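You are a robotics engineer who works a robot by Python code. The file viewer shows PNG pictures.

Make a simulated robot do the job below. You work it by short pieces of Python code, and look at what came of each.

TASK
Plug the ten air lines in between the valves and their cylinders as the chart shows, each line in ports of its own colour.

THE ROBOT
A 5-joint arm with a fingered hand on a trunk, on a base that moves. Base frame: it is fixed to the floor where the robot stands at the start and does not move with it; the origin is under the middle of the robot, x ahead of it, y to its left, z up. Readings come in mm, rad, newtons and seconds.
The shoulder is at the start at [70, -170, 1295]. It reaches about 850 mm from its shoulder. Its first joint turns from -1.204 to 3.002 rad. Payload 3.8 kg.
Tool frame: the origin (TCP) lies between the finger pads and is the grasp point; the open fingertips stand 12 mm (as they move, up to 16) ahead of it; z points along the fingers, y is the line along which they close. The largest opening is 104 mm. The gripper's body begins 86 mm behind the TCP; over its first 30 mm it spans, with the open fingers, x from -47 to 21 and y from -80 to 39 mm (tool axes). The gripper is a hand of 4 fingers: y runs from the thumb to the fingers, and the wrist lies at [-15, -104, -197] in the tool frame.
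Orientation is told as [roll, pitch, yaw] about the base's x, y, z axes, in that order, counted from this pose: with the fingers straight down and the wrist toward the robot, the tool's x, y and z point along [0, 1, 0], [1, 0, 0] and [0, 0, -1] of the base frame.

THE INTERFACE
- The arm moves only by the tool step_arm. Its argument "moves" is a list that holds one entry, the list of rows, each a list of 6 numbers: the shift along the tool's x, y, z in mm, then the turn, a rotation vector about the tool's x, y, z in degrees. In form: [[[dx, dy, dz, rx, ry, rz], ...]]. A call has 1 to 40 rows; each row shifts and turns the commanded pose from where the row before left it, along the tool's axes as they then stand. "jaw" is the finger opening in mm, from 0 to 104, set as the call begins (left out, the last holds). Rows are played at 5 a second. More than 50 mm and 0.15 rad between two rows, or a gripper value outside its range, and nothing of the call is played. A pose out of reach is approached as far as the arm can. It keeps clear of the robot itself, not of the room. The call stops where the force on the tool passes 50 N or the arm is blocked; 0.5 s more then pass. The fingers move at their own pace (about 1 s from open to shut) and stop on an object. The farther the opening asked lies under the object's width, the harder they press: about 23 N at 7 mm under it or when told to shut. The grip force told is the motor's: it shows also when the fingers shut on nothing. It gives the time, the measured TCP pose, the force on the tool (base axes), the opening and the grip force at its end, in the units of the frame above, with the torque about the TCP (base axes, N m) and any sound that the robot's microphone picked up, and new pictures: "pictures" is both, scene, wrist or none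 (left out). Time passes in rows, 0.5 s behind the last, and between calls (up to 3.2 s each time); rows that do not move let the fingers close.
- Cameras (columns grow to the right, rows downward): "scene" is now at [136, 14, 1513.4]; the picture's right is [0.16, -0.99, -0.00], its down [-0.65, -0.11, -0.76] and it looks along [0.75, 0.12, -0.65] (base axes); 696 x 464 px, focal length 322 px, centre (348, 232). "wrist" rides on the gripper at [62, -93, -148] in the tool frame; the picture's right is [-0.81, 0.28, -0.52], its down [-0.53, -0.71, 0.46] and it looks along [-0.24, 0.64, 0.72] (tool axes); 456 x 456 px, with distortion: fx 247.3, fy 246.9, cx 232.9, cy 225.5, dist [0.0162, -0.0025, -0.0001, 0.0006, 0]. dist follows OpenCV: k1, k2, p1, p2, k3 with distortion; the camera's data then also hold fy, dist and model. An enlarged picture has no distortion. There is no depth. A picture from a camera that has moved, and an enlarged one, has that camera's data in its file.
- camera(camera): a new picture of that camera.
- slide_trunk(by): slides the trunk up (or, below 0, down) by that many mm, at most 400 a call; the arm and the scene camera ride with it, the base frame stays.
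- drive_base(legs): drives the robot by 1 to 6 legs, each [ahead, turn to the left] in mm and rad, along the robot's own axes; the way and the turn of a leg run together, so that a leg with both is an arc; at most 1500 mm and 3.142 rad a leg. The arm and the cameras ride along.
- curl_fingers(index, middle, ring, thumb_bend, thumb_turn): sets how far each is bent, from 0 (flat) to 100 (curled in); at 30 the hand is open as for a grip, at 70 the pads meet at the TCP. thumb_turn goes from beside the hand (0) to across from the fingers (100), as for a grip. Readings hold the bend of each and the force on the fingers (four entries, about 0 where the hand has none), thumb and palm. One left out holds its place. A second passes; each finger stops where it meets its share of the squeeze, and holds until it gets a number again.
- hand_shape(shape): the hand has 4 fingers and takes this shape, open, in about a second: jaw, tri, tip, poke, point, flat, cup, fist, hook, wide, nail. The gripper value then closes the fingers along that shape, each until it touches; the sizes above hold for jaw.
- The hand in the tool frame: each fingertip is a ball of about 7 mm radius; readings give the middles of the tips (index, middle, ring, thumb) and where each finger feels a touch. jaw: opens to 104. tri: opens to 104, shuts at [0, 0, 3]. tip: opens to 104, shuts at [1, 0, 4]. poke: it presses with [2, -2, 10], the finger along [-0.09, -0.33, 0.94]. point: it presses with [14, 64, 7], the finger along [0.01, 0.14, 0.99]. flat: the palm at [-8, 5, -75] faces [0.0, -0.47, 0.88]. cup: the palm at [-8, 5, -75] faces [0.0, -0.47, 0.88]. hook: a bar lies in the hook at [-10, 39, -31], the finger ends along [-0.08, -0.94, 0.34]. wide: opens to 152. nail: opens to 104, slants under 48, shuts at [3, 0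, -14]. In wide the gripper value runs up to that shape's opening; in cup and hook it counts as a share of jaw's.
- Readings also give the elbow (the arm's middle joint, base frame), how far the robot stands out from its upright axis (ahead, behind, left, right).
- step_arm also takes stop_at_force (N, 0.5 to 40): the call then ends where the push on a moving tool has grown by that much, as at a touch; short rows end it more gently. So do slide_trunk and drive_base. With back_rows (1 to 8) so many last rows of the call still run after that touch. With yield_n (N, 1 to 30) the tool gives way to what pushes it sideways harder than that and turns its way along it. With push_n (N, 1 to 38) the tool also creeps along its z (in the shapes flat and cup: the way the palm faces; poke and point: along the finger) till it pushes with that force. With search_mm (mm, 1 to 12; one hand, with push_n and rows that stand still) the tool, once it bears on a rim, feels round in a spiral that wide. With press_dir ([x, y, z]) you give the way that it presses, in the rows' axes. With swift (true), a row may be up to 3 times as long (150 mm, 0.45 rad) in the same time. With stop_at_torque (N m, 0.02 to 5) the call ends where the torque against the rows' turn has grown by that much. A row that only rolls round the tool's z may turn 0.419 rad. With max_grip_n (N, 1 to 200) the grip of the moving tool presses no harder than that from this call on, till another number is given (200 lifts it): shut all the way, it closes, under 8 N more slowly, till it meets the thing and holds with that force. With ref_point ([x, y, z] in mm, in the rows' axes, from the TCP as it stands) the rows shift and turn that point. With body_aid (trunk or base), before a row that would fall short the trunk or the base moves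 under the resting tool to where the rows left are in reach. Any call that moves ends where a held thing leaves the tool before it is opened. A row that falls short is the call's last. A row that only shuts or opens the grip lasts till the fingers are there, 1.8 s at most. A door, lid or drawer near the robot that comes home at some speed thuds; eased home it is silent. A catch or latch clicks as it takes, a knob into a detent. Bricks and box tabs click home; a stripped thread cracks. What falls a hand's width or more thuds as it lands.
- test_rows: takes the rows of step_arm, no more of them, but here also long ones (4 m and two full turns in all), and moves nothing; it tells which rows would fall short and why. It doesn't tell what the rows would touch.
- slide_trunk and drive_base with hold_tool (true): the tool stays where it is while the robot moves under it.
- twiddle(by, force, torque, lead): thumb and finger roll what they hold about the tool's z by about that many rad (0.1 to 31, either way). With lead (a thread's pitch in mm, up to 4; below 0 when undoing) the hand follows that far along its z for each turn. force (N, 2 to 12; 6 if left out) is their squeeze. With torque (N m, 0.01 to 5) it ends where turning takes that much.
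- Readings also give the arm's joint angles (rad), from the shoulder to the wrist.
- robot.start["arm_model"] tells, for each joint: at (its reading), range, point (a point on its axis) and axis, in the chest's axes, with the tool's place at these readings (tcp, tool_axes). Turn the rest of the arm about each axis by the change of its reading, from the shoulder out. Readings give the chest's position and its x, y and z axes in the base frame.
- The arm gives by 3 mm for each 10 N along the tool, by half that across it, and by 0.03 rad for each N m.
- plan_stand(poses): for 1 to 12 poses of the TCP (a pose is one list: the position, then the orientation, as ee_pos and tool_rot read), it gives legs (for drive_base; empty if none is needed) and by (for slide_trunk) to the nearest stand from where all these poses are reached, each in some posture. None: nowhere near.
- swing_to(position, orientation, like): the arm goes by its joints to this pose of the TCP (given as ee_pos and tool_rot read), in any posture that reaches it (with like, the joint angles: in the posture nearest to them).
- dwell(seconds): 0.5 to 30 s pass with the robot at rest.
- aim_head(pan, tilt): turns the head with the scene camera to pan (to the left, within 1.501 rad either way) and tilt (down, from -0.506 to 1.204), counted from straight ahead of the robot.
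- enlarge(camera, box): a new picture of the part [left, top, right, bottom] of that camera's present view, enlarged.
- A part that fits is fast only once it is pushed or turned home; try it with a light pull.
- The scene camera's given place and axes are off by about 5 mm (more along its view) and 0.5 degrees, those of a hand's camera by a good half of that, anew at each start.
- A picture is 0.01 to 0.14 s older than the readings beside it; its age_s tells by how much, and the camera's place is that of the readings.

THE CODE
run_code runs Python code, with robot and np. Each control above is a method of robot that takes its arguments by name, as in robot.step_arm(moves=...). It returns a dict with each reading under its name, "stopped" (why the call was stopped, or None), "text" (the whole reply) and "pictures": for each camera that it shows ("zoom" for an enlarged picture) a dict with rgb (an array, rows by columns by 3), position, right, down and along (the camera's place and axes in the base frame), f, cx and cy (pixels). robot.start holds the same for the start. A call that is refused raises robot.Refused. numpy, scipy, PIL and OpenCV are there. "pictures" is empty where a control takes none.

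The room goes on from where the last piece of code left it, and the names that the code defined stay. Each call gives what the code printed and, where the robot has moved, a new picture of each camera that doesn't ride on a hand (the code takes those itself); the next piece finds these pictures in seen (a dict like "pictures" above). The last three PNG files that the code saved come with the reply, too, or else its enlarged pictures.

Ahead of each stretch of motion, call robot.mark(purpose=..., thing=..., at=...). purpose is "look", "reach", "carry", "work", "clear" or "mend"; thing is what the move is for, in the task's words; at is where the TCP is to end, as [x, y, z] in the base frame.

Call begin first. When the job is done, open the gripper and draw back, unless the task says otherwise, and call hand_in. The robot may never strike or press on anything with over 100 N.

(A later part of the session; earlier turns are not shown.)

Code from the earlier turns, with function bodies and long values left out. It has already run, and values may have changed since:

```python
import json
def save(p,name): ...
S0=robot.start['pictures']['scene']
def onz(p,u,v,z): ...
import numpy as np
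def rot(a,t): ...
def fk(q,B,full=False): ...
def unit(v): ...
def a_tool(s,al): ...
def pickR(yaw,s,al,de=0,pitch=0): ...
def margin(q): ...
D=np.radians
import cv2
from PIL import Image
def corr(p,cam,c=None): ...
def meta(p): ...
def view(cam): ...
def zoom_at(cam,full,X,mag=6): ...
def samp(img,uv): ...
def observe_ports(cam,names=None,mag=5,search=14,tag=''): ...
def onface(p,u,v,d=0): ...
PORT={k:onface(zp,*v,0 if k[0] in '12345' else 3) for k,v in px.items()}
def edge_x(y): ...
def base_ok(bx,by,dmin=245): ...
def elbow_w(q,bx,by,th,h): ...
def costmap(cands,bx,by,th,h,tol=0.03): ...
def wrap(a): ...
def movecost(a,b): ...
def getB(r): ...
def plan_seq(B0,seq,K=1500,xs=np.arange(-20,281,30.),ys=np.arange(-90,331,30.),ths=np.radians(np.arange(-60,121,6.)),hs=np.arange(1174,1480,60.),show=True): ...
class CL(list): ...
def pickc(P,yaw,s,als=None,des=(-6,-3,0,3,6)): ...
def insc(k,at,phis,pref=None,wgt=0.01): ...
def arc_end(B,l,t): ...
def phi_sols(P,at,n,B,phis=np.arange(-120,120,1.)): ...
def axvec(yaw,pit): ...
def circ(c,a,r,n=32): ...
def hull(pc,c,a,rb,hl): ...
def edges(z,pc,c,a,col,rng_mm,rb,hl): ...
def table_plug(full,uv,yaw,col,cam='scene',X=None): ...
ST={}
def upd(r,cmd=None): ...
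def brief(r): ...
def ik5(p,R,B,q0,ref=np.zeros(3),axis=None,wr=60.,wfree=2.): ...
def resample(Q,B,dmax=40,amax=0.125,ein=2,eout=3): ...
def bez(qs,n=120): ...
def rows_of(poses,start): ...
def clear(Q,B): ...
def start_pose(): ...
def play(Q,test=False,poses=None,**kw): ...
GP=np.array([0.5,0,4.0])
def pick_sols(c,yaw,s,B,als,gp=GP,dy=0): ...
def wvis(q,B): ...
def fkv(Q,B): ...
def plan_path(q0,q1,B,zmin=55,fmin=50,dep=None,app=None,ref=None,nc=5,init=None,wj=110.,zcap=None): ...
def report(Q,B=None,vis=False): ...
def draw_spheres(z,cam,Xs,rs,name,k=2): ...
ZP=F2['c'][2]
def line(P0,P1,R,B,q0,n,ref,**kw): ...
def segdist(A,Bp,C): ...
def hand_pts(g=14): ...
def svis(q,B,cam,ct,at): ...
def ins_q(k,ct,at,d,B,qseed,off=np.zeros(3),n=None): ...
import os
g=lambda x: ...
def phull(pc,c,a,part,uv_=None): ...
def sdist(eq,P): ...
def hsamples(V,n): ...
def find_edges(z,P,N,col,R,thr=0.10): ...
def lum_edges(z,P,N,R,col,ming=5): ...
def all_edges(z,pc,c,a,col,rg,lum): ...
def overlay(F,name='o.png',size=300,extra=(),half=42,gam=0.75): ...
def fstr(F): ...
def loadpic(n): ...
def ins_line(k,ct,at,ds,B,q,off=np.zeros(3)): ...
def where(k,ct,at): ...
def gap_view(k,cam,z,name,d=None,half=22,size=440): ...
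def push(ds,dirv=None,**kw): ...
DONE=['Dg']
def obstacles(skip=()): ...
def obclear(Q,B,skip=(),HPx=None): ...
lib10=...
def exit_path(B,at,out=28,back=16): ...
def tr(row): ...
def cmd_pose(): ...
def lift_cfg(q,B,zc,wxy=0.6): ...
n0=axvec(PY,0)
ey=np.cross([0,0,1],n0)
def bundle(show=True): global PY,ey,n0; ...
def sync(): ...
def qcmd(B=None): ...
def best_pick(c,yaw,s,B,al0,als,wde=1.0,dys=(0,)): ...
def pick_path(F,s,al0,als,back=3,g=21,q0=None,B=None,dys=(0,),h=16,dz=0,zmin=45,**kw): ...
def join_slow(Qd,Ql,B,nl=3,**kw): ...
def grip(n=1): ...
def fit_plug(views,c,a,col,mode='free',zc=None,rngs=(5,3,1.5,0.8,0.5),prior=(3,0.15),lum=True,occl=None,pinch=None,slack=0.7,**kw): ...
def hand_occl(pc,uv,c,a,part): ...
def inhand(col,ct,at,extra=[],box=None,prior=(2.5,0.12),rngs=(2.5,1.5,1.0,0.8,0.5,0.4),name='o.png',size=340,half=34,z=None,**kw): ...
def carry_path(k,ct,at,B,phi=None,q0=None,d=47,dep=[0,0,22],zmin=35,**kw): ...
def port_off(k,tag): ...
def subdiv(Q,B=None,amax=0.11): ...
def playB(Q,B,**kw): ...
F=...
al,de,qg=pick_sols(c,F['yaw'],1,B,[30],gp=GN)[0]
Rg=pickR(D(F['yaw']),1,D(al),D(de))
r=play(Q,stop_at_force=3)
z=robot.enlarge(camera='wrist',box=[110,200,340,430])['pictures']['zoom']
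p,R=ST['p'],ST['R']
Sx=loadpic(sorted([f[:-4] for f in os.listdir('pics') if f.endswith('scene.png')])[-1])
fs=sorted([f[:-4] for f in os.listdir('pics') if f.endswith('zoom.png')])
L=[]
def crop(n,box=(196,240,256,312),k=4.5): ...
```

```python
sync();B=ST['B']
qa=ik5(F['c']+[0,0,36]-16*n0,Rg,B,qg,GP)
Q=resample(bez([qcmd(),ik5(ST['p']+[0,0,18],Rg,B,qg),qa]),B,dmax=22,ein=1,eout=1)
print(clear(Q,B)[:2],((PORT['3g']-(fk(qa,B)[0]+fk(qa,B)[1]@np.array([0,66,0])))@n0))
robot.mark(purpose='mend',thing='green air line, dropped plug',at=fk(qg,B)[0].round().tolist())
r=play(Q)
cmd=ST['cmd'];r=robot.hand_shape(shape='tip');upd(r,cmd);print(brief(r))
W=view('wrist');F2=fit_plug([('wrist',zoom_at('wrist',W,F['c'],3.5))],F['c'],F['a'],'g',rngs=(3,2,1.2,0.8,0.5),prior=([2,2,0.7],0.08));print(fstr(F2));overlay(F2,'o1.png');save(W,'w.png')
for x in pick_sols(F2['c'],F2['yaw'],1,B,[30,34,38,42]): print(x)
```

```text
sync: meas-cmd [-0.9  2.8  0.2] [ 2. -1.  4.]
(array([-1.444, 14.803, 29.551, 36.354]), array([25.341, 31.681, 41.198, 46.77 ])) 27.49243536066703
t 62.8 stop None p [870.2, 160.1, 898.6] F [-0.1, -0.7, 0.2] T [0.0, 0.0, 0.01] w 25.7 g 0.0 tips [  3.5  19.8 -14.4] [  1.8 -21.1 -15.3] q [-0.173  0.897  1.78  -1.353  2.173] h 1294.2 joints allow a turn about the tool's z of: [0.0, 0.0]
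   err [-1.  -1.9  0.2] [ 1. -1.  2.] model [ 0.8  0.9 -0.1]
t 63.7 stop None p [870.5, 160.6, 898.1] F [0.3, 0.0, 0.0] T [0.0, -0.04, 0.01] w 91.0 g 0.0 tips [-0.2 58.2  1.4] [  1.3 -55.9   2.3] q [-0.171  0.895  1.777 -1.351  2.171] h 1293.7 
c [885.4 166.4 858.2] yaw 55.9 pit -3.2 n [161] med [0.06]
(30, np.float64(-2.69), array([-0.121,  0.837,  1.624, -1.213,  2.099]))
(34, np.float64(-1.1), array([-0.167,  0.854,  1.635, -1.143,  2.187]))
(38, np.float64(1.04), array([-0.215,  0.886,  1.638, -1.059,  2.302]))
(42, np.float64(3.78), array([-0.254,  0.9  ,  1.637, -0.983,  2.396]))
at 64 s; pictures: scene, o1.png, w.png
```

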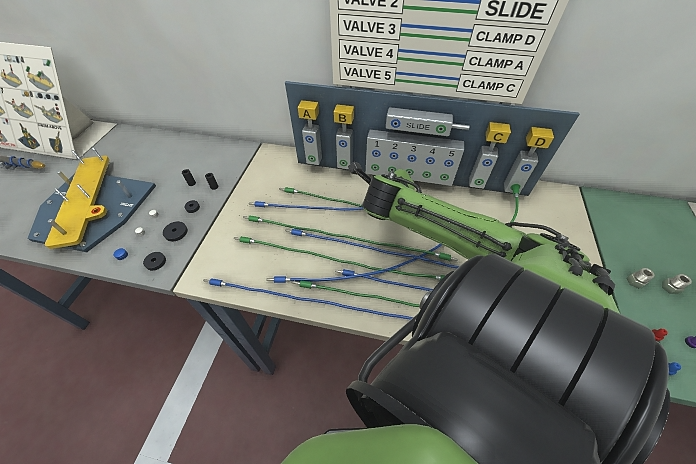

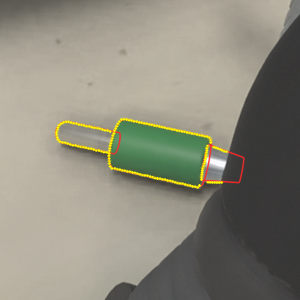

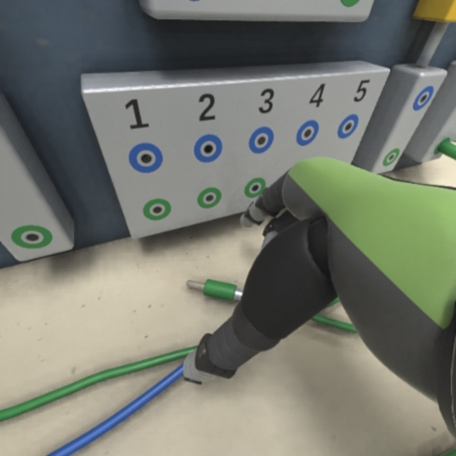

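```python
F=F2;c=F['c']-3*F['a'];c[2]=857.2
al,de,qg=pick_sols(c,F['yaw'],1,B,[40.5])[0];Rg=pickR(D(F['yaw']),1,D(al),D(de));print(de)
Pn=ST['p']+ST['R']@GP;q1=ik5(c+[0,0,20],Rg,B,qg,GP)
Q=np.r_[np.linspace(qcmd(),q1,5)[1:],line(c+[0,0,20],c,Rg,B,qg,np.array([0.4,0.7,0.88,1]),GP)]
r=play(Q,jaw=23);print('pinch',ST['p']+ST['R']@GP,c,r['finger forces'])
z=robot.enlarge(camera='wrist',box=[166,228,262,324])['pictures']['zoom']
```

```text
2.79
t 66.2 stop None p [881.1, 162.1, 860.7] F [0.1, -1.4, 3.3] T [0.0, -0.01, -0.01] w 19.0 g 0.0 tips [ 0.9 11.5  2.7] [  0.7 -15.    2.7] q [-0.253  0.895  1.648 -1.016  2.368] h 1293.8 touch: [[-2.7, 9.6, 8.1], None, None, [-0.5, -8.6, 3.0]] joints allow a turn about the tool's z of: [0.0, 0.0]
   err [-0.1 -0.1  1.3] [ 3.  1. -2.] model [-1.3  0.  -1. ]
pinch [882.663 164.645 857.993] [883.725 163.895 857.2  ] [3.7, 0.0, 0.0, 0.0, 1.0, 0.1]
at 66 s; pictures: scene, 282_zoom.png
```

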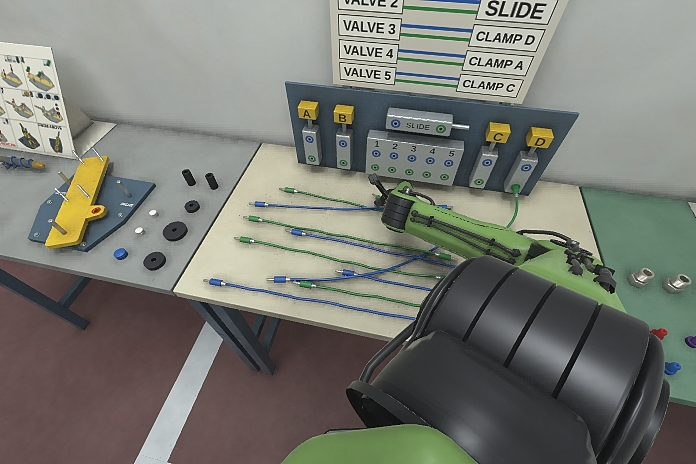

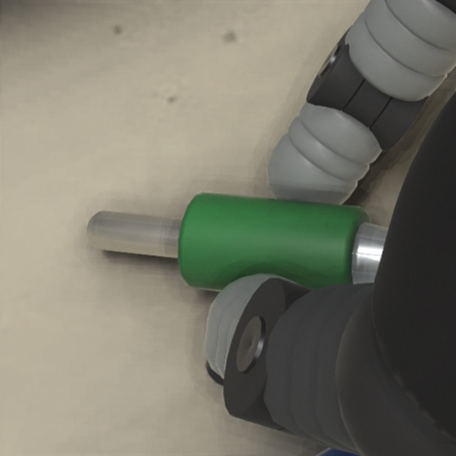

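```python
p,R=start_pose();q=ik5(p+[0,0,-1.2],R,B,ST['q'])
r=play([q,q,q],jaw=0,max_grip_n=6);print(r['finger forces'])
at=a_tool(1,D(40));ct=np.array([0.5,-2,6])+3*at
c_,a_,Fh=inhand('g',ct,at,name='o1.png',pinch=None,prior=(2,0.1));zA=Fh['views'][0][1]
ct,at=c_,a_
Qd=carry_path('3g',ct,at,B,6,d=45,zmin=30,nc=3);Q=resample(Qd,B,amax=0.14,ein=1,eout=2);print(len(Q));t=play(Q,test=True);print(t)
```

```text
t 67.5 stop None p [880.3, 163.6, 861.4] F [1.7, -0.1, 6.6] T [-0.04, -0.11, -0.02] w 9.4 g 6.3 tips [ 0.9 12.1  3. ] [  0.9 -11.5   3.3] q [-0.251  0.895  1.651 -1.019  2.365] h 1295.7 mean force: [1.58, -1.98, 8.55] touch: [[-1.6, 10.1, 7.8], None, None, [0.7, -7.3, 2.6]] joints allow a turn about the tool's z of: [0.0, 0.0]
   err [0.5 0.7 3.6] [ 3. -3. -1.] model [-0.8  0.1  1.4]
[13.9, 0.0, 0.1, 0.0, 6.8, 0.0]
in hand c [2.03 0.17 6.32] a [ 0.718 -0.024  0.696] tip [24.3 -0.6 27.9] n [109] [0.05] off [] tip sd [0.07 0.63]
phi 13.0 q [ 0.07  0.8   1.58 -1.76  2.87]
9
every row is in reach
at 68 s; pictures: scene, o1.png
```

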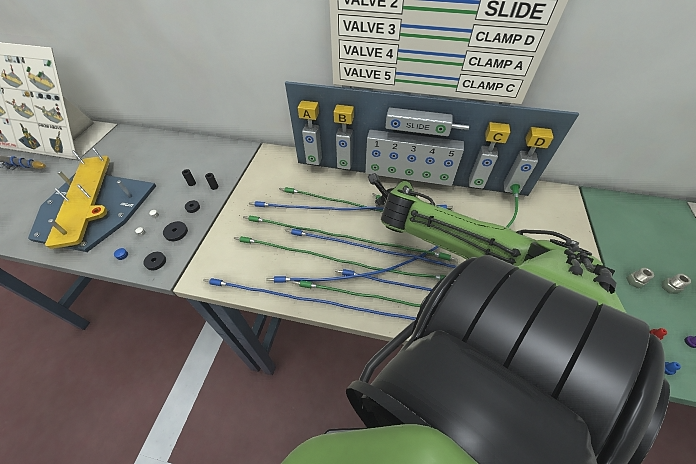

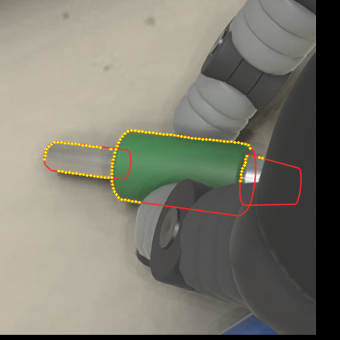

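```python
def offs(c,a,pm=np.array([1.0,-1.0,5.8])):
    e=np.cross([0,1,0],a);e=unit(e if e[2]>0 else -e);w=c-pm;return f"alpha {np.degrees(np.arcsin(a[2])):.1f} out {w@e:.1f} along {w@a:.1f} y {w[1]:.1f}"
print(offs(ct,at))
at2=rot([0,1,0],D(5))@at;ct2=ct+[0,-1.5,0];print(offs(ct2,at2))
Qd=carry_path('3g',ct2,at2,B,6,d=45,zmin=30,nc=3);Q=resample(Qd,B,amax=0.14,ein=1,eout=2)
robot.mark(purpose='carry',thing='green air line to valve 3',at=fk(Q[-1],B)[0].round().tolist())
r=playB(Q,B);print(r['finger forces'])
c1_,a1_,F1=inhand('g',ct2,at2,name='o1.png',pinch=None,prior=(2.5,0.12));print(where('3g',c1_,a1_),offs(c1_,a1_))
print(observe_ports('wrist',['2g','3g','4g','3b'],tag='w8',mag=3))
def cropz(z,box=(186,240,256,312),k=4.5):
    s=z['f']/247.3;U,V=np.meshgrid(np.arange(box[0],box[2],1/k),np.arange(box[1],box[3],1/k))
    im=samp(z['rgb'],np.stack([(U-232.9)*s+z['cx'],(V-225.5)*s+z['cy']],-1));im=(255*(im/255.)**0.7).astype(np.uint8)
    im[::45,:]=[255,0,0];im[:,::45]=[255,0,0];return im
Image.fromarray(np.hstack([cropz(zA),cropz(F1['views'][0][1])])).save('o2.png')
```

```text
alpha 44.1 out -0.3 along 1.1 y 1.2
alpha 39.1 out -0.3 along 1.1 y -0.3
phi 9.0 q [ 0.12  0.79  1.54 -1.82  2.74]
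t 70.5 stop None p [903.7, 104.1, 911.6] F [0.0, -0.2, -0.9] T [0.02, 0.0, -0.01] w 8.1 g 2.7 tips [ 1.3 12.4  4.6] [  0.9 -11.5   3.3] q [ 0.117  0.798  1.536 -1.815  2.74 ] h 1294.6 touch: [[-0.4, 7.2, 4.6], None, None, [0.2, -7.4, 4.0]] joints allow a turn about the tool's z of: [0.0, 0.0]
   err [ 1.3 -0.9  0.8] [-2. -3.  2.] model [-0.4 -1.  -0.2]
[4.2, 0.0, 0.0, 0.0, 4.2, 0.0]
in hand c [ 0.24 -2.42  6.74] a [ 0.857 -0.128  0.5  ] tip [26.8 -6.4 22.2] n [92] [0.04] off [] tip sd [0.07 1.02]
depth of centre 44.8 tip off (left,up) 2.9 4.8 dir (left,up) 4.8 9.7 alpha 30.0 out 1.2 along 0.0 y -1.4
['2g', '3g', '4g', '3b']
at 72 s; pictures: scene, o1.png, o2.png
```

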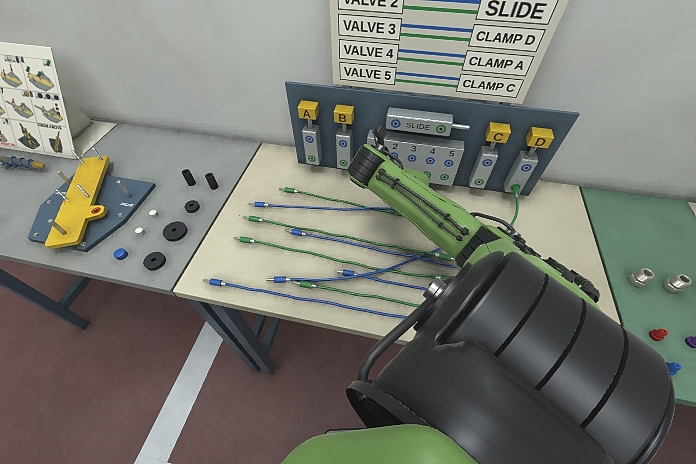

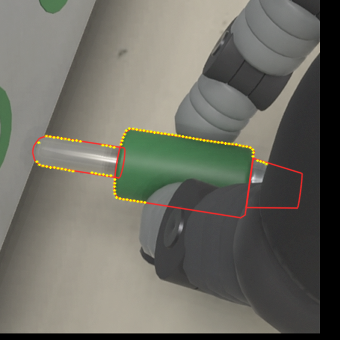

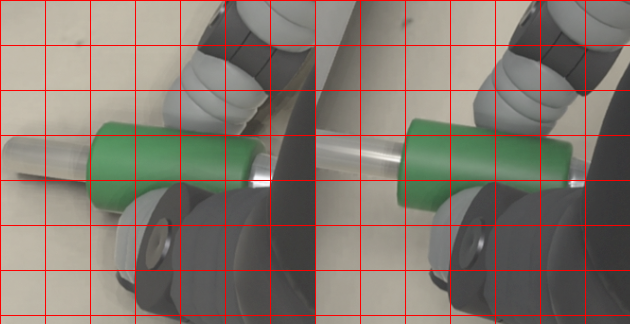

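```python
def entry_path(k,c,a,B,off,ant=2.0,frac=0.6,depths=(-9,-4,0,3,5.5,8),q=None):
    """tip first: depths of the tip in the port; the hand takes out frac of the tilt, the hole does the rest"""
    R=ST['R'];up=R.T@np.array([0,0,1.]);ax=np.cross(a,up);ap=rot(unit(ax),D(ant))@a
    av=unit(frac*ap+(1-frac)*(R.T@n0));q=ST['q'] if q is None else q;Q=[]
    for t in depths:
        w=np.clip((t-2.5)/5.0,0,1);tip=c+31*unit((1-w)*ap+w*av)
        q=ins_q(k,tip,av,-t,B,q,off);Q.append(q)
    return np.array(Q),av
off=port_off('3g','w8');print(off);B=ST['B'];Bins=B.copy()
Q,av=entry_path('3g',c1_,a1_,B,off);print(Q[0],Q[-1],clear(Q[[0,-1]],B)[1])
robot.mark(purpose='work',thing='green air line into valve 3 green port',at=fk(Q[-1],B)[0].round().tolist())
r=play(subdiv(Q,amax=0.13),stop_at_force=7,max_grip_n=7);print(r['finger forces'],where('3g',c1_,av))
c2_,a2_,F2=inhand('g',c1_,av,name='o1.png',pinch=None,prior=(1.5,0.08));print(where('3g',c2_,a2_),offs(c2_,a2_))
Image.fromarray(np.hstack([cropz(F1['views'][0][1]),cropz(F2['views'][0][1])])).save('o2.png')
```

```text
[-0.146  0.199 -0.168]
[ 0.246  0.77   1.397 -1.885  2.62 ] [ 0.294  0.775  1.325 -1.839  2.594] [33.117 16.238]
t 73.7 stop stopped in row 7: the held thing left the tool; the commanded pose is now the measured one p [923.6, 105.1, 912.1] F [0.6, -0.3, 0.5] T [0.01, -0.01, -0.02] w 0.4 g 4.5 tips [2.4 5.2 4.2] [-0.4 -7.   3. ] q [ 0.288  0.777  1.333 -1.845  2.594] h 1294.6 joints allow a turn about the tool's z of: [0.0, 0.0] stopped in row 7: the held thing left the tool; the commanded pose is now the measured one
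   err [-2.2 -0.6 -0.4] [-7. -0.  1.] model [ 0.7 -0.8  0.8]
[0.0, 0.0, 0.0, 0.0, 0.0, 0.0] depth of centre 25.3 tip off (left,up) -0.3 -0.6 dir (left,up) 0.1 -0.0
in hand c [-0.4  -2.3   6.46] a [ 0.833 -0.084  0.548] tip [25.4 -4.9 23.4] n [6] [0.15] off [] tip sd [0.28 2.48]
depth of centre 26.0 tip off (left,up) -0.5 -1.1 dir (left,up) -0.1 -0.7 alpha 33.2 out 1.3 along -0.7 y -1.3
at 74 s; pictures: scene, o1.png, o2.png
```

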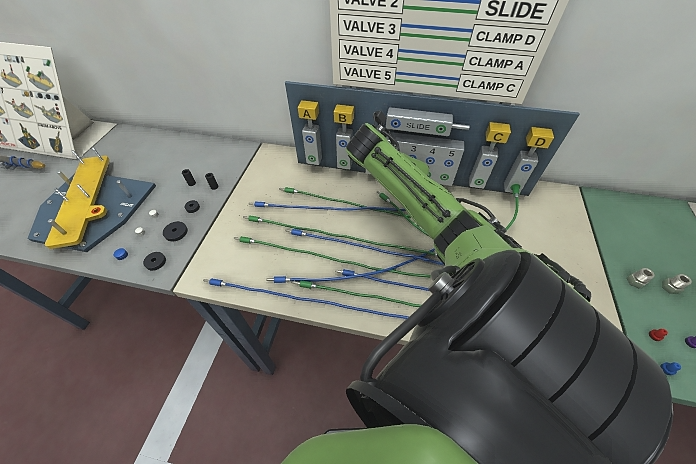

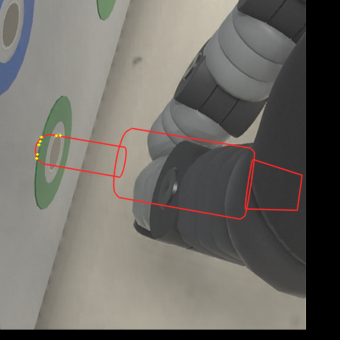

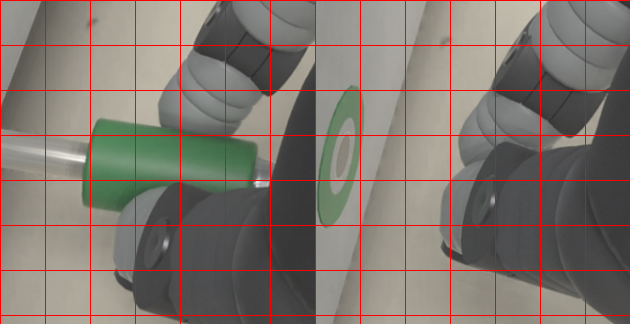

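```python
S=view('scene');W=view('wrist');save(W,'w.png');X=onz(corr(S,'scene'),385,198,ZP)
F=fit_plug([('scene',zoom_at('scene',S,X))],F['c']+[3,0,0],F['a'],'g',rngs=(7,5,3,2,1.2,0.8,0.5),prior=([5,5,0.7],0.2));print(fstr(F))
F=fit_plug([('wrist',zoom_at('wrist',W,F['c'],3.5)),F['views'][0]],F['c'],F['a'],'g',rngs=(3,2,1.2,0.8,0.5),prior=([3,3,1],0.2));print(fstr(F),F['off']);overlay(F,'o1.png')
B=ST['B'];c=F['c']-19*F['a'];c[2]=857.5
for h in (1294,1380,1460):
  for th in (45,51,57,63):
    Bq=B.copy();Bq[2]=D(th);Bq[3]=h
    print(h,th,[(al,float(de)) for al,de,q in pick_sols(c,F['yaw'],1,Bq,[34,40,46]) if abs(de)<12],[(float(ph),q.round(1).tolist()) for ph,q in phi_sols(PORT['3g']-35*n0,a_tool(1,D(38)),n0,Bq)])
```

```text
c [892.  161.  857.8] yaw 54.8 pit -2.7 n [159] med [0.11]
c [893.1 161.5 858.2] yaw 54.0 pit -3.5 n [155, 152] med [0.03, 0.11] [-0.2 -1.2]
1294 45 [(34, 8.34), (40, 9.05), (46, 10.6)] [(32.0, [0.4, 0.5, 1.5, -1.6, 2.6])]
1294 51 [(34, 4.89), (40, 6.5), (46, 9.08)] [(25.0, [0.3, 0.6, 1.5, -1.6, 2.6])]
1294 57 [(34, 1.61), (40, 4.26), (46, 8.08)] [(17.0, [0.2, 0.7, 1.5, -1.7, 2.7]), (61.0, [-1.1, 2.0, 1.6, -0.3, -1.3])]
1294 63 [(34, -1.58), (40, 2.35), (46, 7.87)] [(8.0, [0.2, 0.8, 1.5, -1.8, 2.7])]
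1380 45 [] [(36.0, [0.3, 0.4, 1.2, -1.3, 2.6])]
1380 51 [(34, 9.63), (40, 11.35)] [(30.0, [0.3, 0.5, 1.3, -1.3, 2.7])]
1380 57 [(34, 7.46), (40, 10.13)] [(23.0, [0.2, 0.6, 1.3, -1.4, 2.7])]
1380 63 [(34, 5.55), (40, 9.33)] [(15.0, [0.1, 0.7, 1.3, -1.5, 2.8])]
1460 45 [] [(40.0, [0.4, 0.4, 0.9, -0.9, 2.6])]
1460 51 [] [(35.0, [0.3, 0.5, 1.0, -1.0, 2.7])]
1460 57 [(34, 11.78)] [(29.0, [0.2, 0.6, 1.0, -1.1, 2.8])]
1460 63 [(34, 10.54)] [(23.0, [0.2, 0.6, 1.0, -1.1, 2.9])]
at 74 s; pictures: w.png, o1.png
```

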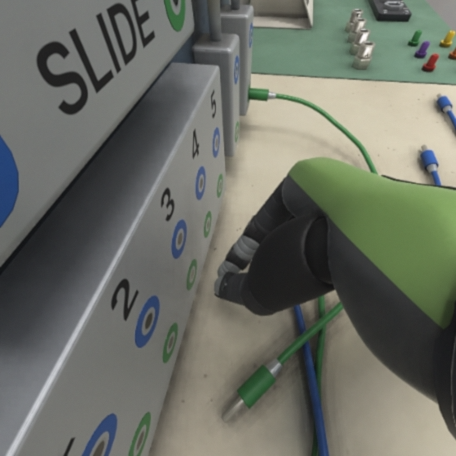

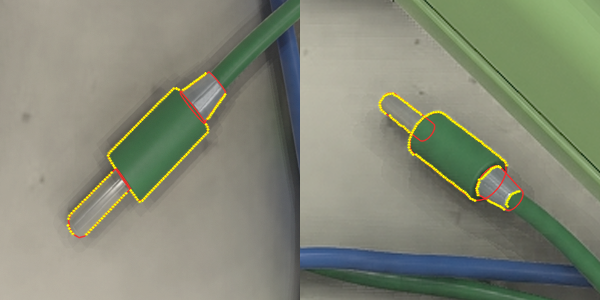

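```python
sync();B=ST['B'];PB=np.array([0.9,-1.0,5.8]);ZPB=855.5
def pick_path(F,s,al0,als,back=19.5,q0=None,B=None,dys=(0,),h=16,z=None,zmin=45,de0=2.5,plan=True,**kw):
    B=ST['B'] if B is None else B;c=F['c']-F['a']*back;c[2]=ZPB if z is None else z;o=[]
    for dy in dys:
        o+=[(abs(de*s-de0)+abs(al-al0)*0.35+abs(dy)*0.8+np.abs(q-ST['q']).max()*0.5+20*np.clip(0.15-margin(q),0,1)+3*np.clip(q[1]-1.35,0,1),al,de,dy,q) for al,de,q in pick_sols(c,F['yaw'],s,B,als,gp=PB,dy=dy)]
    o.sort(key=lambda x:x[0]);_,al,de,dy,qg=o[0];Rg=pickR(D(F['yaw']+dy),s,D(al),D(de))
    if z is None: c[2]+=max(0,13*abs(np.sin(D(de*s-de0)))-0.5)
    qg=ik5(c,Rg,B,qg,PB);Ql=np.r_[line(c,c+[0,0,h],Rg,B,qg,16,PB)[::-1],[qg]]
    print('pick al',al,'de',de,'dy',dy,'q',qg.round(2),'pinch',c.round(1))
    if not plan: return Ql,c,Rg
    q0=qcmd() if q0 is None else q0
    return plan_path(q0,Ql[0],B,app=[0,0,8],zmin=zmin,ref=PB,**kw),Ql,c
Qd,Ql,c=pick_path(F,1,40,[38,40,42],dep=-12*n0,nc=2,zmin=30,fmin=35)
Q=join_slow(Qd,Ql,B);print(len(Q),clear(Q,B)[:2]);t=play(Q,test=True);print(t)
robot.mark(purpose='mend',thing='green air line, dropped plug',at=fk(Q[-1],B)[0].round().tolist())
r=play(Q,jaw=21,max_grip_n=200);print('pinch',ST['p']+ST['R']@PB,c,r['finger forces'])
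z=robot.enlarge(camera='wrist',box=[150,215,262,327])['pictures']['zoom'];save(z,'o1.png')
```

```text
sync: meas-cmd [-0.3 -0.5 -0.2] [-0.  0. -1.]
pick al 40 de 2.49 dy 0 q [-0.31  0.93  1.67 -1.03  2.44] pinch [881.6 145.7 855.5]
12 (array([48.409, 44.647, 39.685, 35.518, 32.068, 29.012, 26.135, 21.329, 13.677,  7.704,  0.726, -2.267]), array([25.885, 29.926, 31.729, 34.48 , 36.61 , 36.631, 37.069, 38.798, 40.063, 39.737, 39.36 , 39.199]))
every row is in reach

t 76.6 stop None p [879.9, 140.7, 863.5] F [2.1, -0.1, 6.0] T [-0.05, -0.1, 0.0] w 20.4 g 0.0 tips [-0.4 17.4  3.9] [  0.3 -17.7   3.1] q [-0.325  0.948  1.679 -1.03   2.459] h 1294.7 touch: [[-5.6, 17.9, 11.5], None, None, None] joints allow a turn about the tool's z of: [0.0, 0.0]
   err [-0.1 -0.7  4.2] [ 4. -4.  2.] model [ 0.4  0.3 -1. ]
pinch [881.558 144.98  859.708] [881.634 145.71  855.5  ] [6.0, 0.1, 0.1, 0.0, 0.0, 0.0]
at 77 s; pictures: scene, o1.png
```

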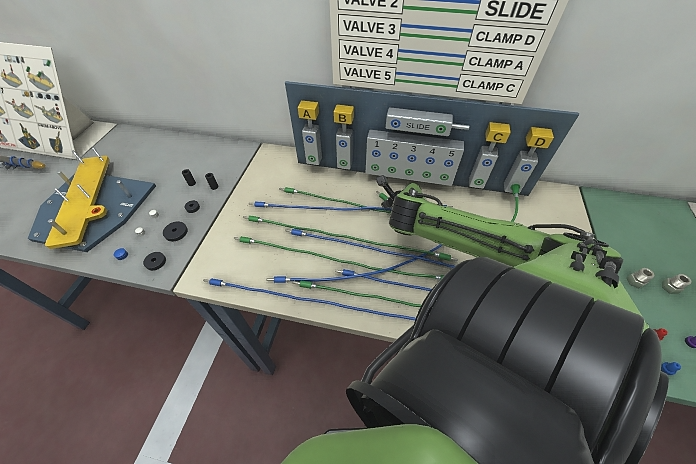

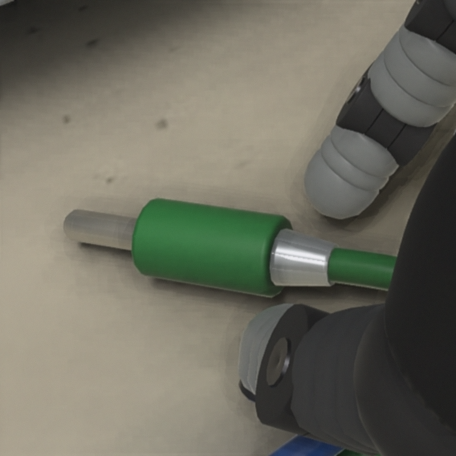

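```python
r=grip()
at=ST['R'].T@F['a'];ct=ST['R'].T@(F['c']-ST['p'])
c_,a_,Fh=inhand('g',ct,at,name='o1.png',pinch=None,prior=(2,0.1),box=[146,215,258,327],size=450,half=40);zA=Fh['views'][0][1];print(offs(c_,a_))
```

```text
t 78.1 stop None p [879.7, 140.7, 862.7] F [-0.4, -1.2, 3.7] T [-0.01, -0.02, -0.02] w 1.2 g 22.6 tips [1.1 6.8 3.8] [ 1.1 -9.2  3.5] q [-0.325  0.946  1.677 -1.03   2.457] h 1294.5 mean force: [0.83, -1.05, 4.44] touch: [[-0.3, 3.8, 5.8], None, None, [1.7, -5.3, 4.1]] joints allow a turn about the tool's z of: [0.0, 0.0] [21.2, 0.0, 0.0, 0.0, 16.1, 0.1]
in hand c [16.   -1.76 19.33] a [ 0.735 -0.041  0.677] tip [38.8 -3.  40.3] n [132] [0.05] off [] tip sd [0.07 0.52]
alpha 42.6 out -0.2 along 20.2 y -0.8
at 78 s; pictures: scene, o1.png
```

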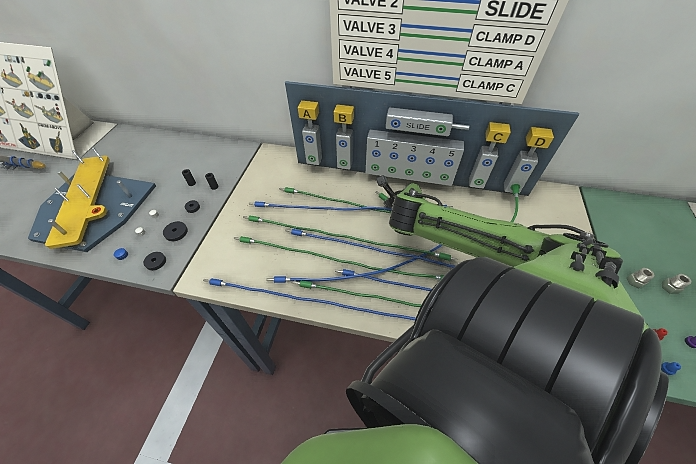

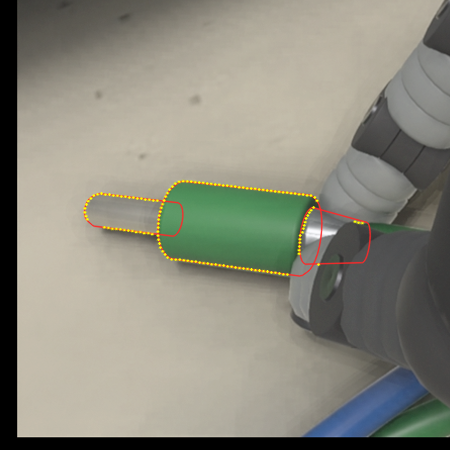

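```python
lib10=lib10.replace("wj=110.,zcap=None)","wj=110.,zcap=None,tip=None)").replace("        return np.r_[ob,","""        if tip is not None:
            T=P+np.einsum('nij,j->ni',R,tip-ref);OP,OR=obstacles();dT=np.linalg.norm(T-T[-1],axis=1);d0T=np.linalg.norm(T-T[0],axis=1)
            oc=(np.linalg.norm(T[:,None]-OP[None],axis=2)-OR).min(1)
            ob=np.r_[ob,np.clip(np.minimum(35,np.minimum(12+0.5*dT,(PORT['3g']-T[0])@n0+0.3*d0T))-(PORT['3g']-T)@n0,0,None)*3,np.clip(np.minimum(30,T[0,2]-ZT+0.5*d0T)-(T[:,2]-ZT),0,None)*3,np.clip(np.minimum(18,oc[0]+0.3*d0T)-oc,0,None)*3]
        return np.r_[ob,""")
exec(lib10)
def carry_path(k,ct,at,B,phi=None,q0=None,d=44,dep=[0,0,22],zmin=35,**kw):
    sols=phi_sols(PORT[k]-(d+20)*n0,at,n0,B);q0=qcmd() if q0 is None else q0
    ph,q=min(sols,key=lambda s:abs(s[0]-phi) if phi is not None else np.abs(s[1]-q0).max())
    qi=ins_q(k,ct,at,d,B,q);print('phi',ph,'q',qi.round(2))
    return plan_path(q0,qi,B,zmin=zmin,dep=dep,app=-14*n0,ref=PB,tip=ct+31*at,**kw)
ct,at=c_,a_;B=ST['B']
Qd=carry_path('3g',ct,at,B,6,zmin=30,nc=3);Q=resample(Qd,B,amax=0.14,ein=1,eout=2)
print([round(float((PORT['3g']-fk(q,B)[0]-fk(q,B)[1]@(ct+31*at))@n0)) for q in Q]);t=play(Q,test=True);print(t)
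robot.mark(purpose='carry',thing='green air line to valve 3',at=fk(Q[-1],B)[0].round().tolist())
r=play(Q);print(r['finger forces'])
BOXF=[146,215,258,327]
c1_,a1_,F1=inhand('g',ct,at,name='o1.png',pinch=None,prior=(3,0.12),box=BOXF,size=450,half=40,rngs=(4,2.5,1.5,1,0.8,0.5,0.4));print(where('3g',c1_,a1_),offs(c1_,a1_))
print(observe_ports('wrist',['2g','3g','4g','3b'],tag='w9',mag=3))
Image.fromarray(np.hstack([cropz(zA,(166,240,256,312)),cropz(F1['views'][0][1],(166,240,256,312))])).save('o2.png')
```

```text
phi 12.0 q [ 0.05  0.79  1.63 -1.83  2.86]
[40, 47, 46, 39, 34, 30, 27, 22, 13]
every row is in reach

t 80.4 stop None p [884.9, 103.6, 910.5] F [-0.4, -0.2, 0.4] T [0.02, 0.01, 0.03] w 0.3 g 10.4 tips [6.  6.2 5.1] [ -1.5 -10.2   2.6] q [ 0.047  0.796  1.635 -1.834  2.866] h 1293.9 touch: [[2.8, 3.0, 6.2], None, None, [0.6, -4.8, 5.3]] joints allow a turn about the tool's z of: [0.0, 0.0]
   err [ 0.9 -0.6 -0. ] [ 0. -2. -1.] model [-0.3 -0.5  0.1]
[7.2, 0.1, 0.0, 0.0, 8.0, 0.0]
in hand c [ 15.25 -12.5   15.69] a [ 0.714 -0.424  0.557] tip [ 37.4 -25.6  33. ] n [135] [0.03] off [] tip sd [0.07 0.62]
depth of centre 45.8 tip off (left,up) 20.8 8.8 dir (left,up) 20.9 8.6 alpha 33.8 out -1.0 along 20.6 y -11.5
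['2g', '3g', '4g', '3b']
at 80 s; pictures: scene, o1.png, o2.png
```

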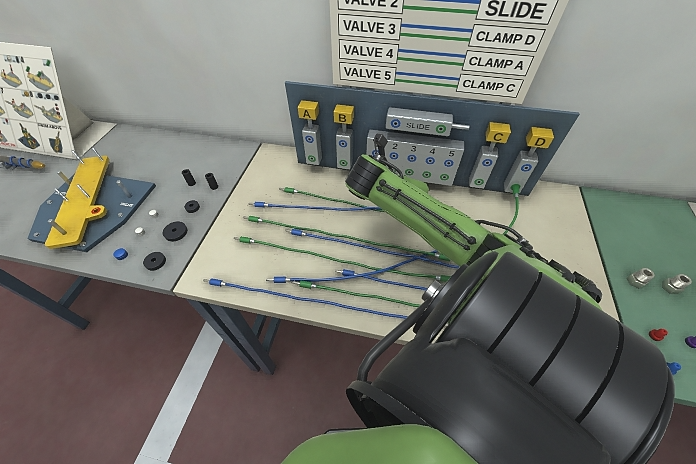

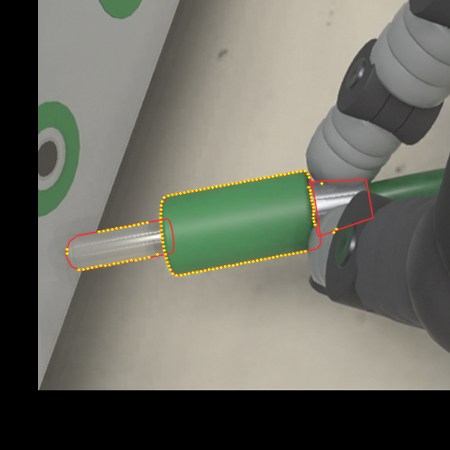

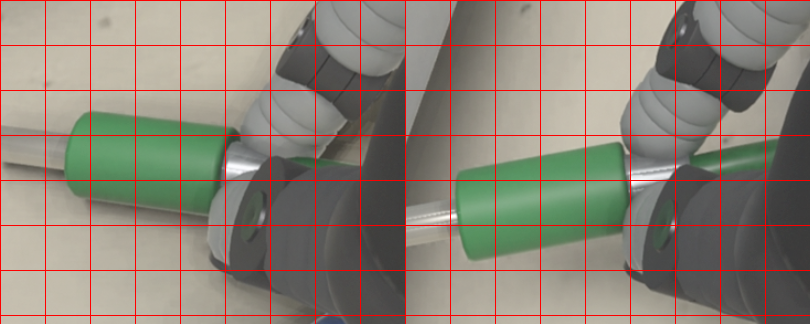

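```python
off=port_off('3g','w9');B=ST['B'];R=ST['R']
av=unit(0.45*a1_+0.55*(R.T@n0));tip=c1_+31*a1_
q=ins_q('3g',tip,av,8,B,ST['q'],off+ey*1.0);print(q,clear([q],B)[1])
r=play(subdiv([q],amax=0.06),max_grip_n=14);print(r['finger forces'])
c2_,a2_,F2=inhand('g',c1_,a1_,name='o1.png',pinch=None,prior=(3,0.12),box=BOXF,size=450,half=40,rngs=(4,2.5,1.5,1,0.8,0.5,0.4));print(where('3g',c2_,a2_),offs(c2_,a2_))
print(observe_ports('wrist',['2g','3g','4g','3b'],tag='w10',mag=3))
```

```text
[ 0.177  0.762  1.477 -1.923  2.866] [48.133]
t 81.6 stop None p [892.5, 93.8, 905.5] F [-0.2, 0.6, -0.8] T [-0.02, 0.0, -0.01] w 0.0 g 6.3 tips [2.2 7.  5.2] [ -3.6 -10.9   2.2] q [ 0.175  0.763  1.478 -1.925  2.864] h 1293.9 touch: [[-0.2, 2.0, 4.2], None, None, [-1.6, -5.9, 5.3]] joints allow a turn about the tool's z of: [0.0, 0.0]
   err [ 0.2  0.  -0.4] [-3.  3.  1.] model [-0.2 -0.6  0.5]
[5.9, 0.0, 0.0, 0.1, 6.3, 0.0]
in hand c [ 11.24 -11.62  16.16] a [ 0.733 -0.378  0.566] tip [ 34.  -23.3  33.7] n [139] [0.02] off [] tip sd [0.06 0.64]
depth of centre 40.0 tip off (left,up) 0.5 -3.2 dir (left,up) 9.0 4.3 alpha 34.5 out 1.9 along 17.4 y -10.6
['2g', '3g', '4g', '3b']
at 82 s; pictures: scene, o1.png
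```

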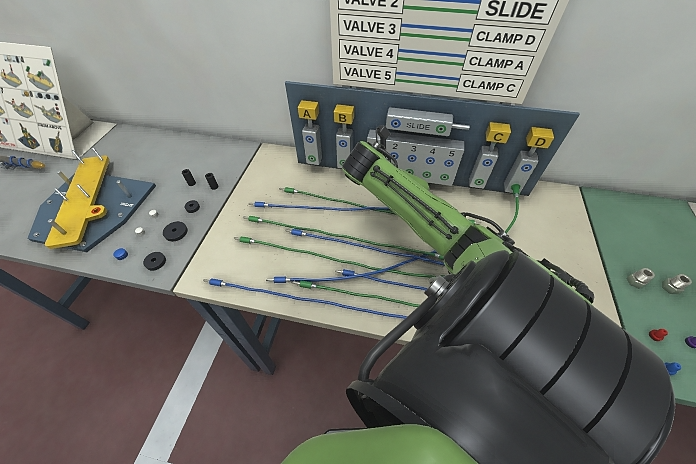

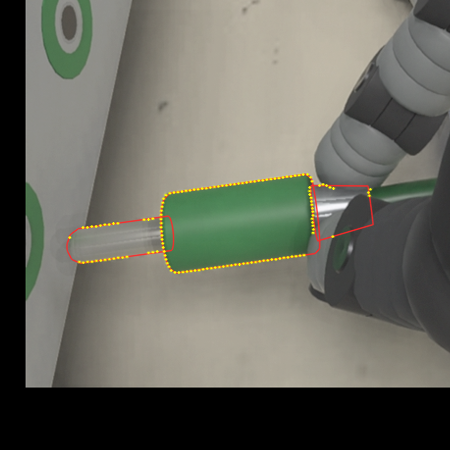

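```python
def entry_path(k,c,a,B,off,back,frac=0.0,depths=(-5,-1.5,1.5,3.5,5.5,7.5),q=None,t0=2.5,t1=7.5,av=None,bias=0.):
    R=ST['R'];av=unit(frac*a+(1-frac)*(R.T@n0)) if av is None else av;q=ST['q'] if q is None else q;Q=[];Pp=c-back*a;L=31+back
    e=np.cross([0,1,0],av);e=unit(e if e[2]>0 else -e)
    for t in depths:
        w=np.clip((t-t0)/(t1-t0),0,1);tip=Pp+L*unit((1-w)*a+w*av)+w*bias*e
        q=ins_q(k,tip,av,-t,B,q,off);Q.append(q)
    return np.array(Q),av,Pp
off=port_off('3g','w10');print(off);Bins=B=ST['B'].copy()
Q,av,Pp=entry_path('3g',c2_,a2_,B,off,19)
robot.mark(purpose='work',thing='green air line into valve 3 green port',at=fk(Q[-1],B)[0].round().tolist())
r=play(subdiv(Q),stop_at_force=6);print(r['finger forces'],where('3g',Pp+19*av,av))
c3_,a3_,F3=inhand('g',Pp+19*av,av,name='o1.png',pinch=None,prior=(3,0.12),box=BOXF,size=450,half=40,rngs=(4,2.5,1.5,1,0.8,0.5,0.4));print(where('3g',c3_,a3_),offs(c3_,a3_))
```

```text
[-0.348  0.888 -0.496]
t 83.3 stop None p [906.9, 101.4, 911.7] F [-1.4, -1.8, 0.3] T [-0.02, 0.01, -0.04] w 0.0 g 12.4 tips [1.3 5.7 5. ] [-3.9 -8.4  3.2] q [ 0.236  0.763  1.414 -1.897  2.833] h 1294.7 touch: [[0.6, 3.6, 5.7], None, None, [-3.1, -4.1, 4.9]] joints allow a turn about the tool's z of: [0.0, 0.0]
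   err [-1.  -1.5 -0.1] [-2.  1. -4.] model [-0.6 -0.2  1. ]
[13.2, 0.0, 0.0, 0.1, 9.7, 0.1] depth of centre 24.9 tip off (left,up) -0.8 -0.7 dir (left,up) -0.2 -0.1
in hand c [11.73 -7.8  18.  ] a [ 0.755 -0.275  0.596] tip [ 35.1 -16.3  36.5] n [117] [0.03] off [] tip sd [0.1  0.72]
depth of centre 24.4 tip off (left,up) 0.0 0.5 dir (left,up) 2.7 2.8 alpha 36.6 out 2.9 along 17.2 y -6.8
at 83 s; pictures: scene, o1.png
```

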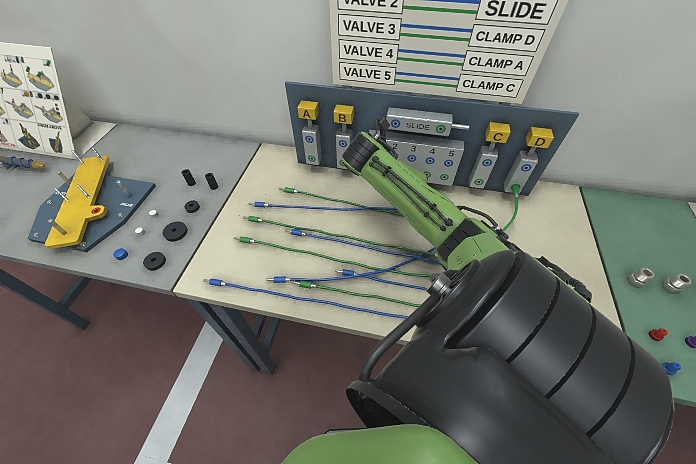

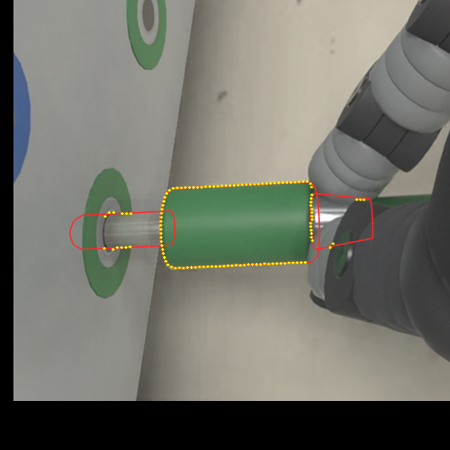

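```python
def pinch_line(k,Pp,av,ds,B,off,q=None):
    Q=[];q=ST['q'] if q is None else q
    for d in ds: q=ins_q(k,Pp,av,d,B,q,off);Q.append(q)
    return np.array(Q)
d0=(PORT['3g']-(start_pose()[0]+start_pose()[1]@Pp))@n0;print(d0)
Q=pinch_line('3g',Pp,av,np.linspace(d0,13,9)[1:],Bins,off);print(clear(Q[-1:],Bins)[1])
r=playB(Q,Bins,stop_at_force=32);print(r['finger forces'],where('3g',Pp,av))
z=robot.enlarge(camera='wrist',box=BOXF)['pictures']['zoom'];gap_view('3g','wrist',z,'o1.png',half=30);
```

```text
42.79230655714822
[2.543]
t 85.5 stop None p [920.9, 103.2, 914.7] F [-32.9, -3.9, 4.1] T [-0.05, 0.16, -0.14] w 0.0 g 5.1 tips [1.2 7.2 5.2] [-7.5 -9.5  2.9] q [ 0.307  0.763  1.302 -1.84   2.8  ] h 1295.6 touch: [[2.1, 4.0, 7.4], None, None, [-5.6, -3.0, 4.8]] joints allow a turn about the tool's z of: [0.0, 0.0] heard: snap
   err [-16.4  -1.4   3. ] [ -8.   9. -13.] model [-0.2  0.1 -1.8]
[27.8, 0.1, 0.1, 0.0, 7.7, 0.0] depth of centre 29.8 tip off (left,up) 0.0 2.1 dir (left,up) -0.8 -0.6
at 85 s; pictures: scene, o1.png
```

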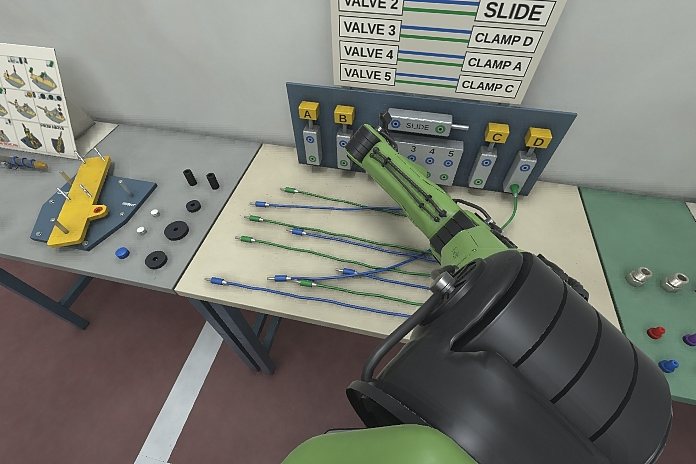

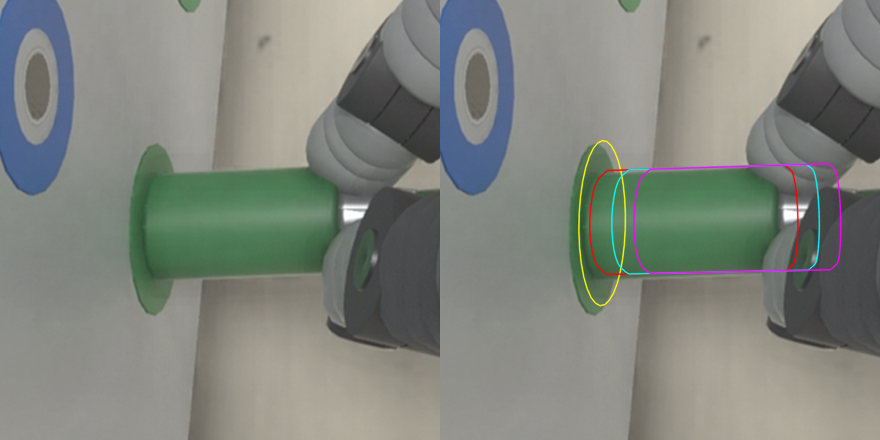

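```python
Q=pinch_line('3g',Pp,av,[22,30,34.5],Bins,off)
robot.mark(purpose='work',thing='green air line in valve 3: light pull',at=fk(Q[-1],Bins)[0].round().tolist())
r=playB(Q,Bins);print(r['finger forces'],where('3g',Pp,av));DONE.append('3g')
z=robot.enlarge(camera='wrist',box=BOXF)['pictures']['zoom'];gap_view('3g','wrist',z,'o1.png',half=30,size=250)
save(robot.enlarge(camera='scene',box=[180,130,580,397])['pictures']['zoom'],'o2.png');save(view('wrist'),'w.png')
```

```text
t 86.6 stop None p [917.7, 103.7, 913.4] F [1.2, 0.0, 2.6] T [-0.02, -0.04, -0.03] w 0.0 g 4.8 tips [2.7 4.1 4.3] [ -4.4 -11.3   3.9] q [ 0.257  0.768  1.379 -1.862  2.827] h 1294.0 touch: [[1.1, 0.7, 7.0], None, None, [-3.1, -5.7, 6.3]] joints allow a turn about the tool's z of: [0.0, 0.0]
   err [1.8 0.3 1.6] [ 2. -7. -0.] model [ 0.4 -0.3  0.3]
[7.5, 0.0, 0.0, 0.0, 6.2, 0.0] depth of centre 32.9 tip off (left,up) 1.1 1.3 dir (left,up) -0.0 0.4
at 87 s; pictures: scene, o1.png, o2.png, w.png
```

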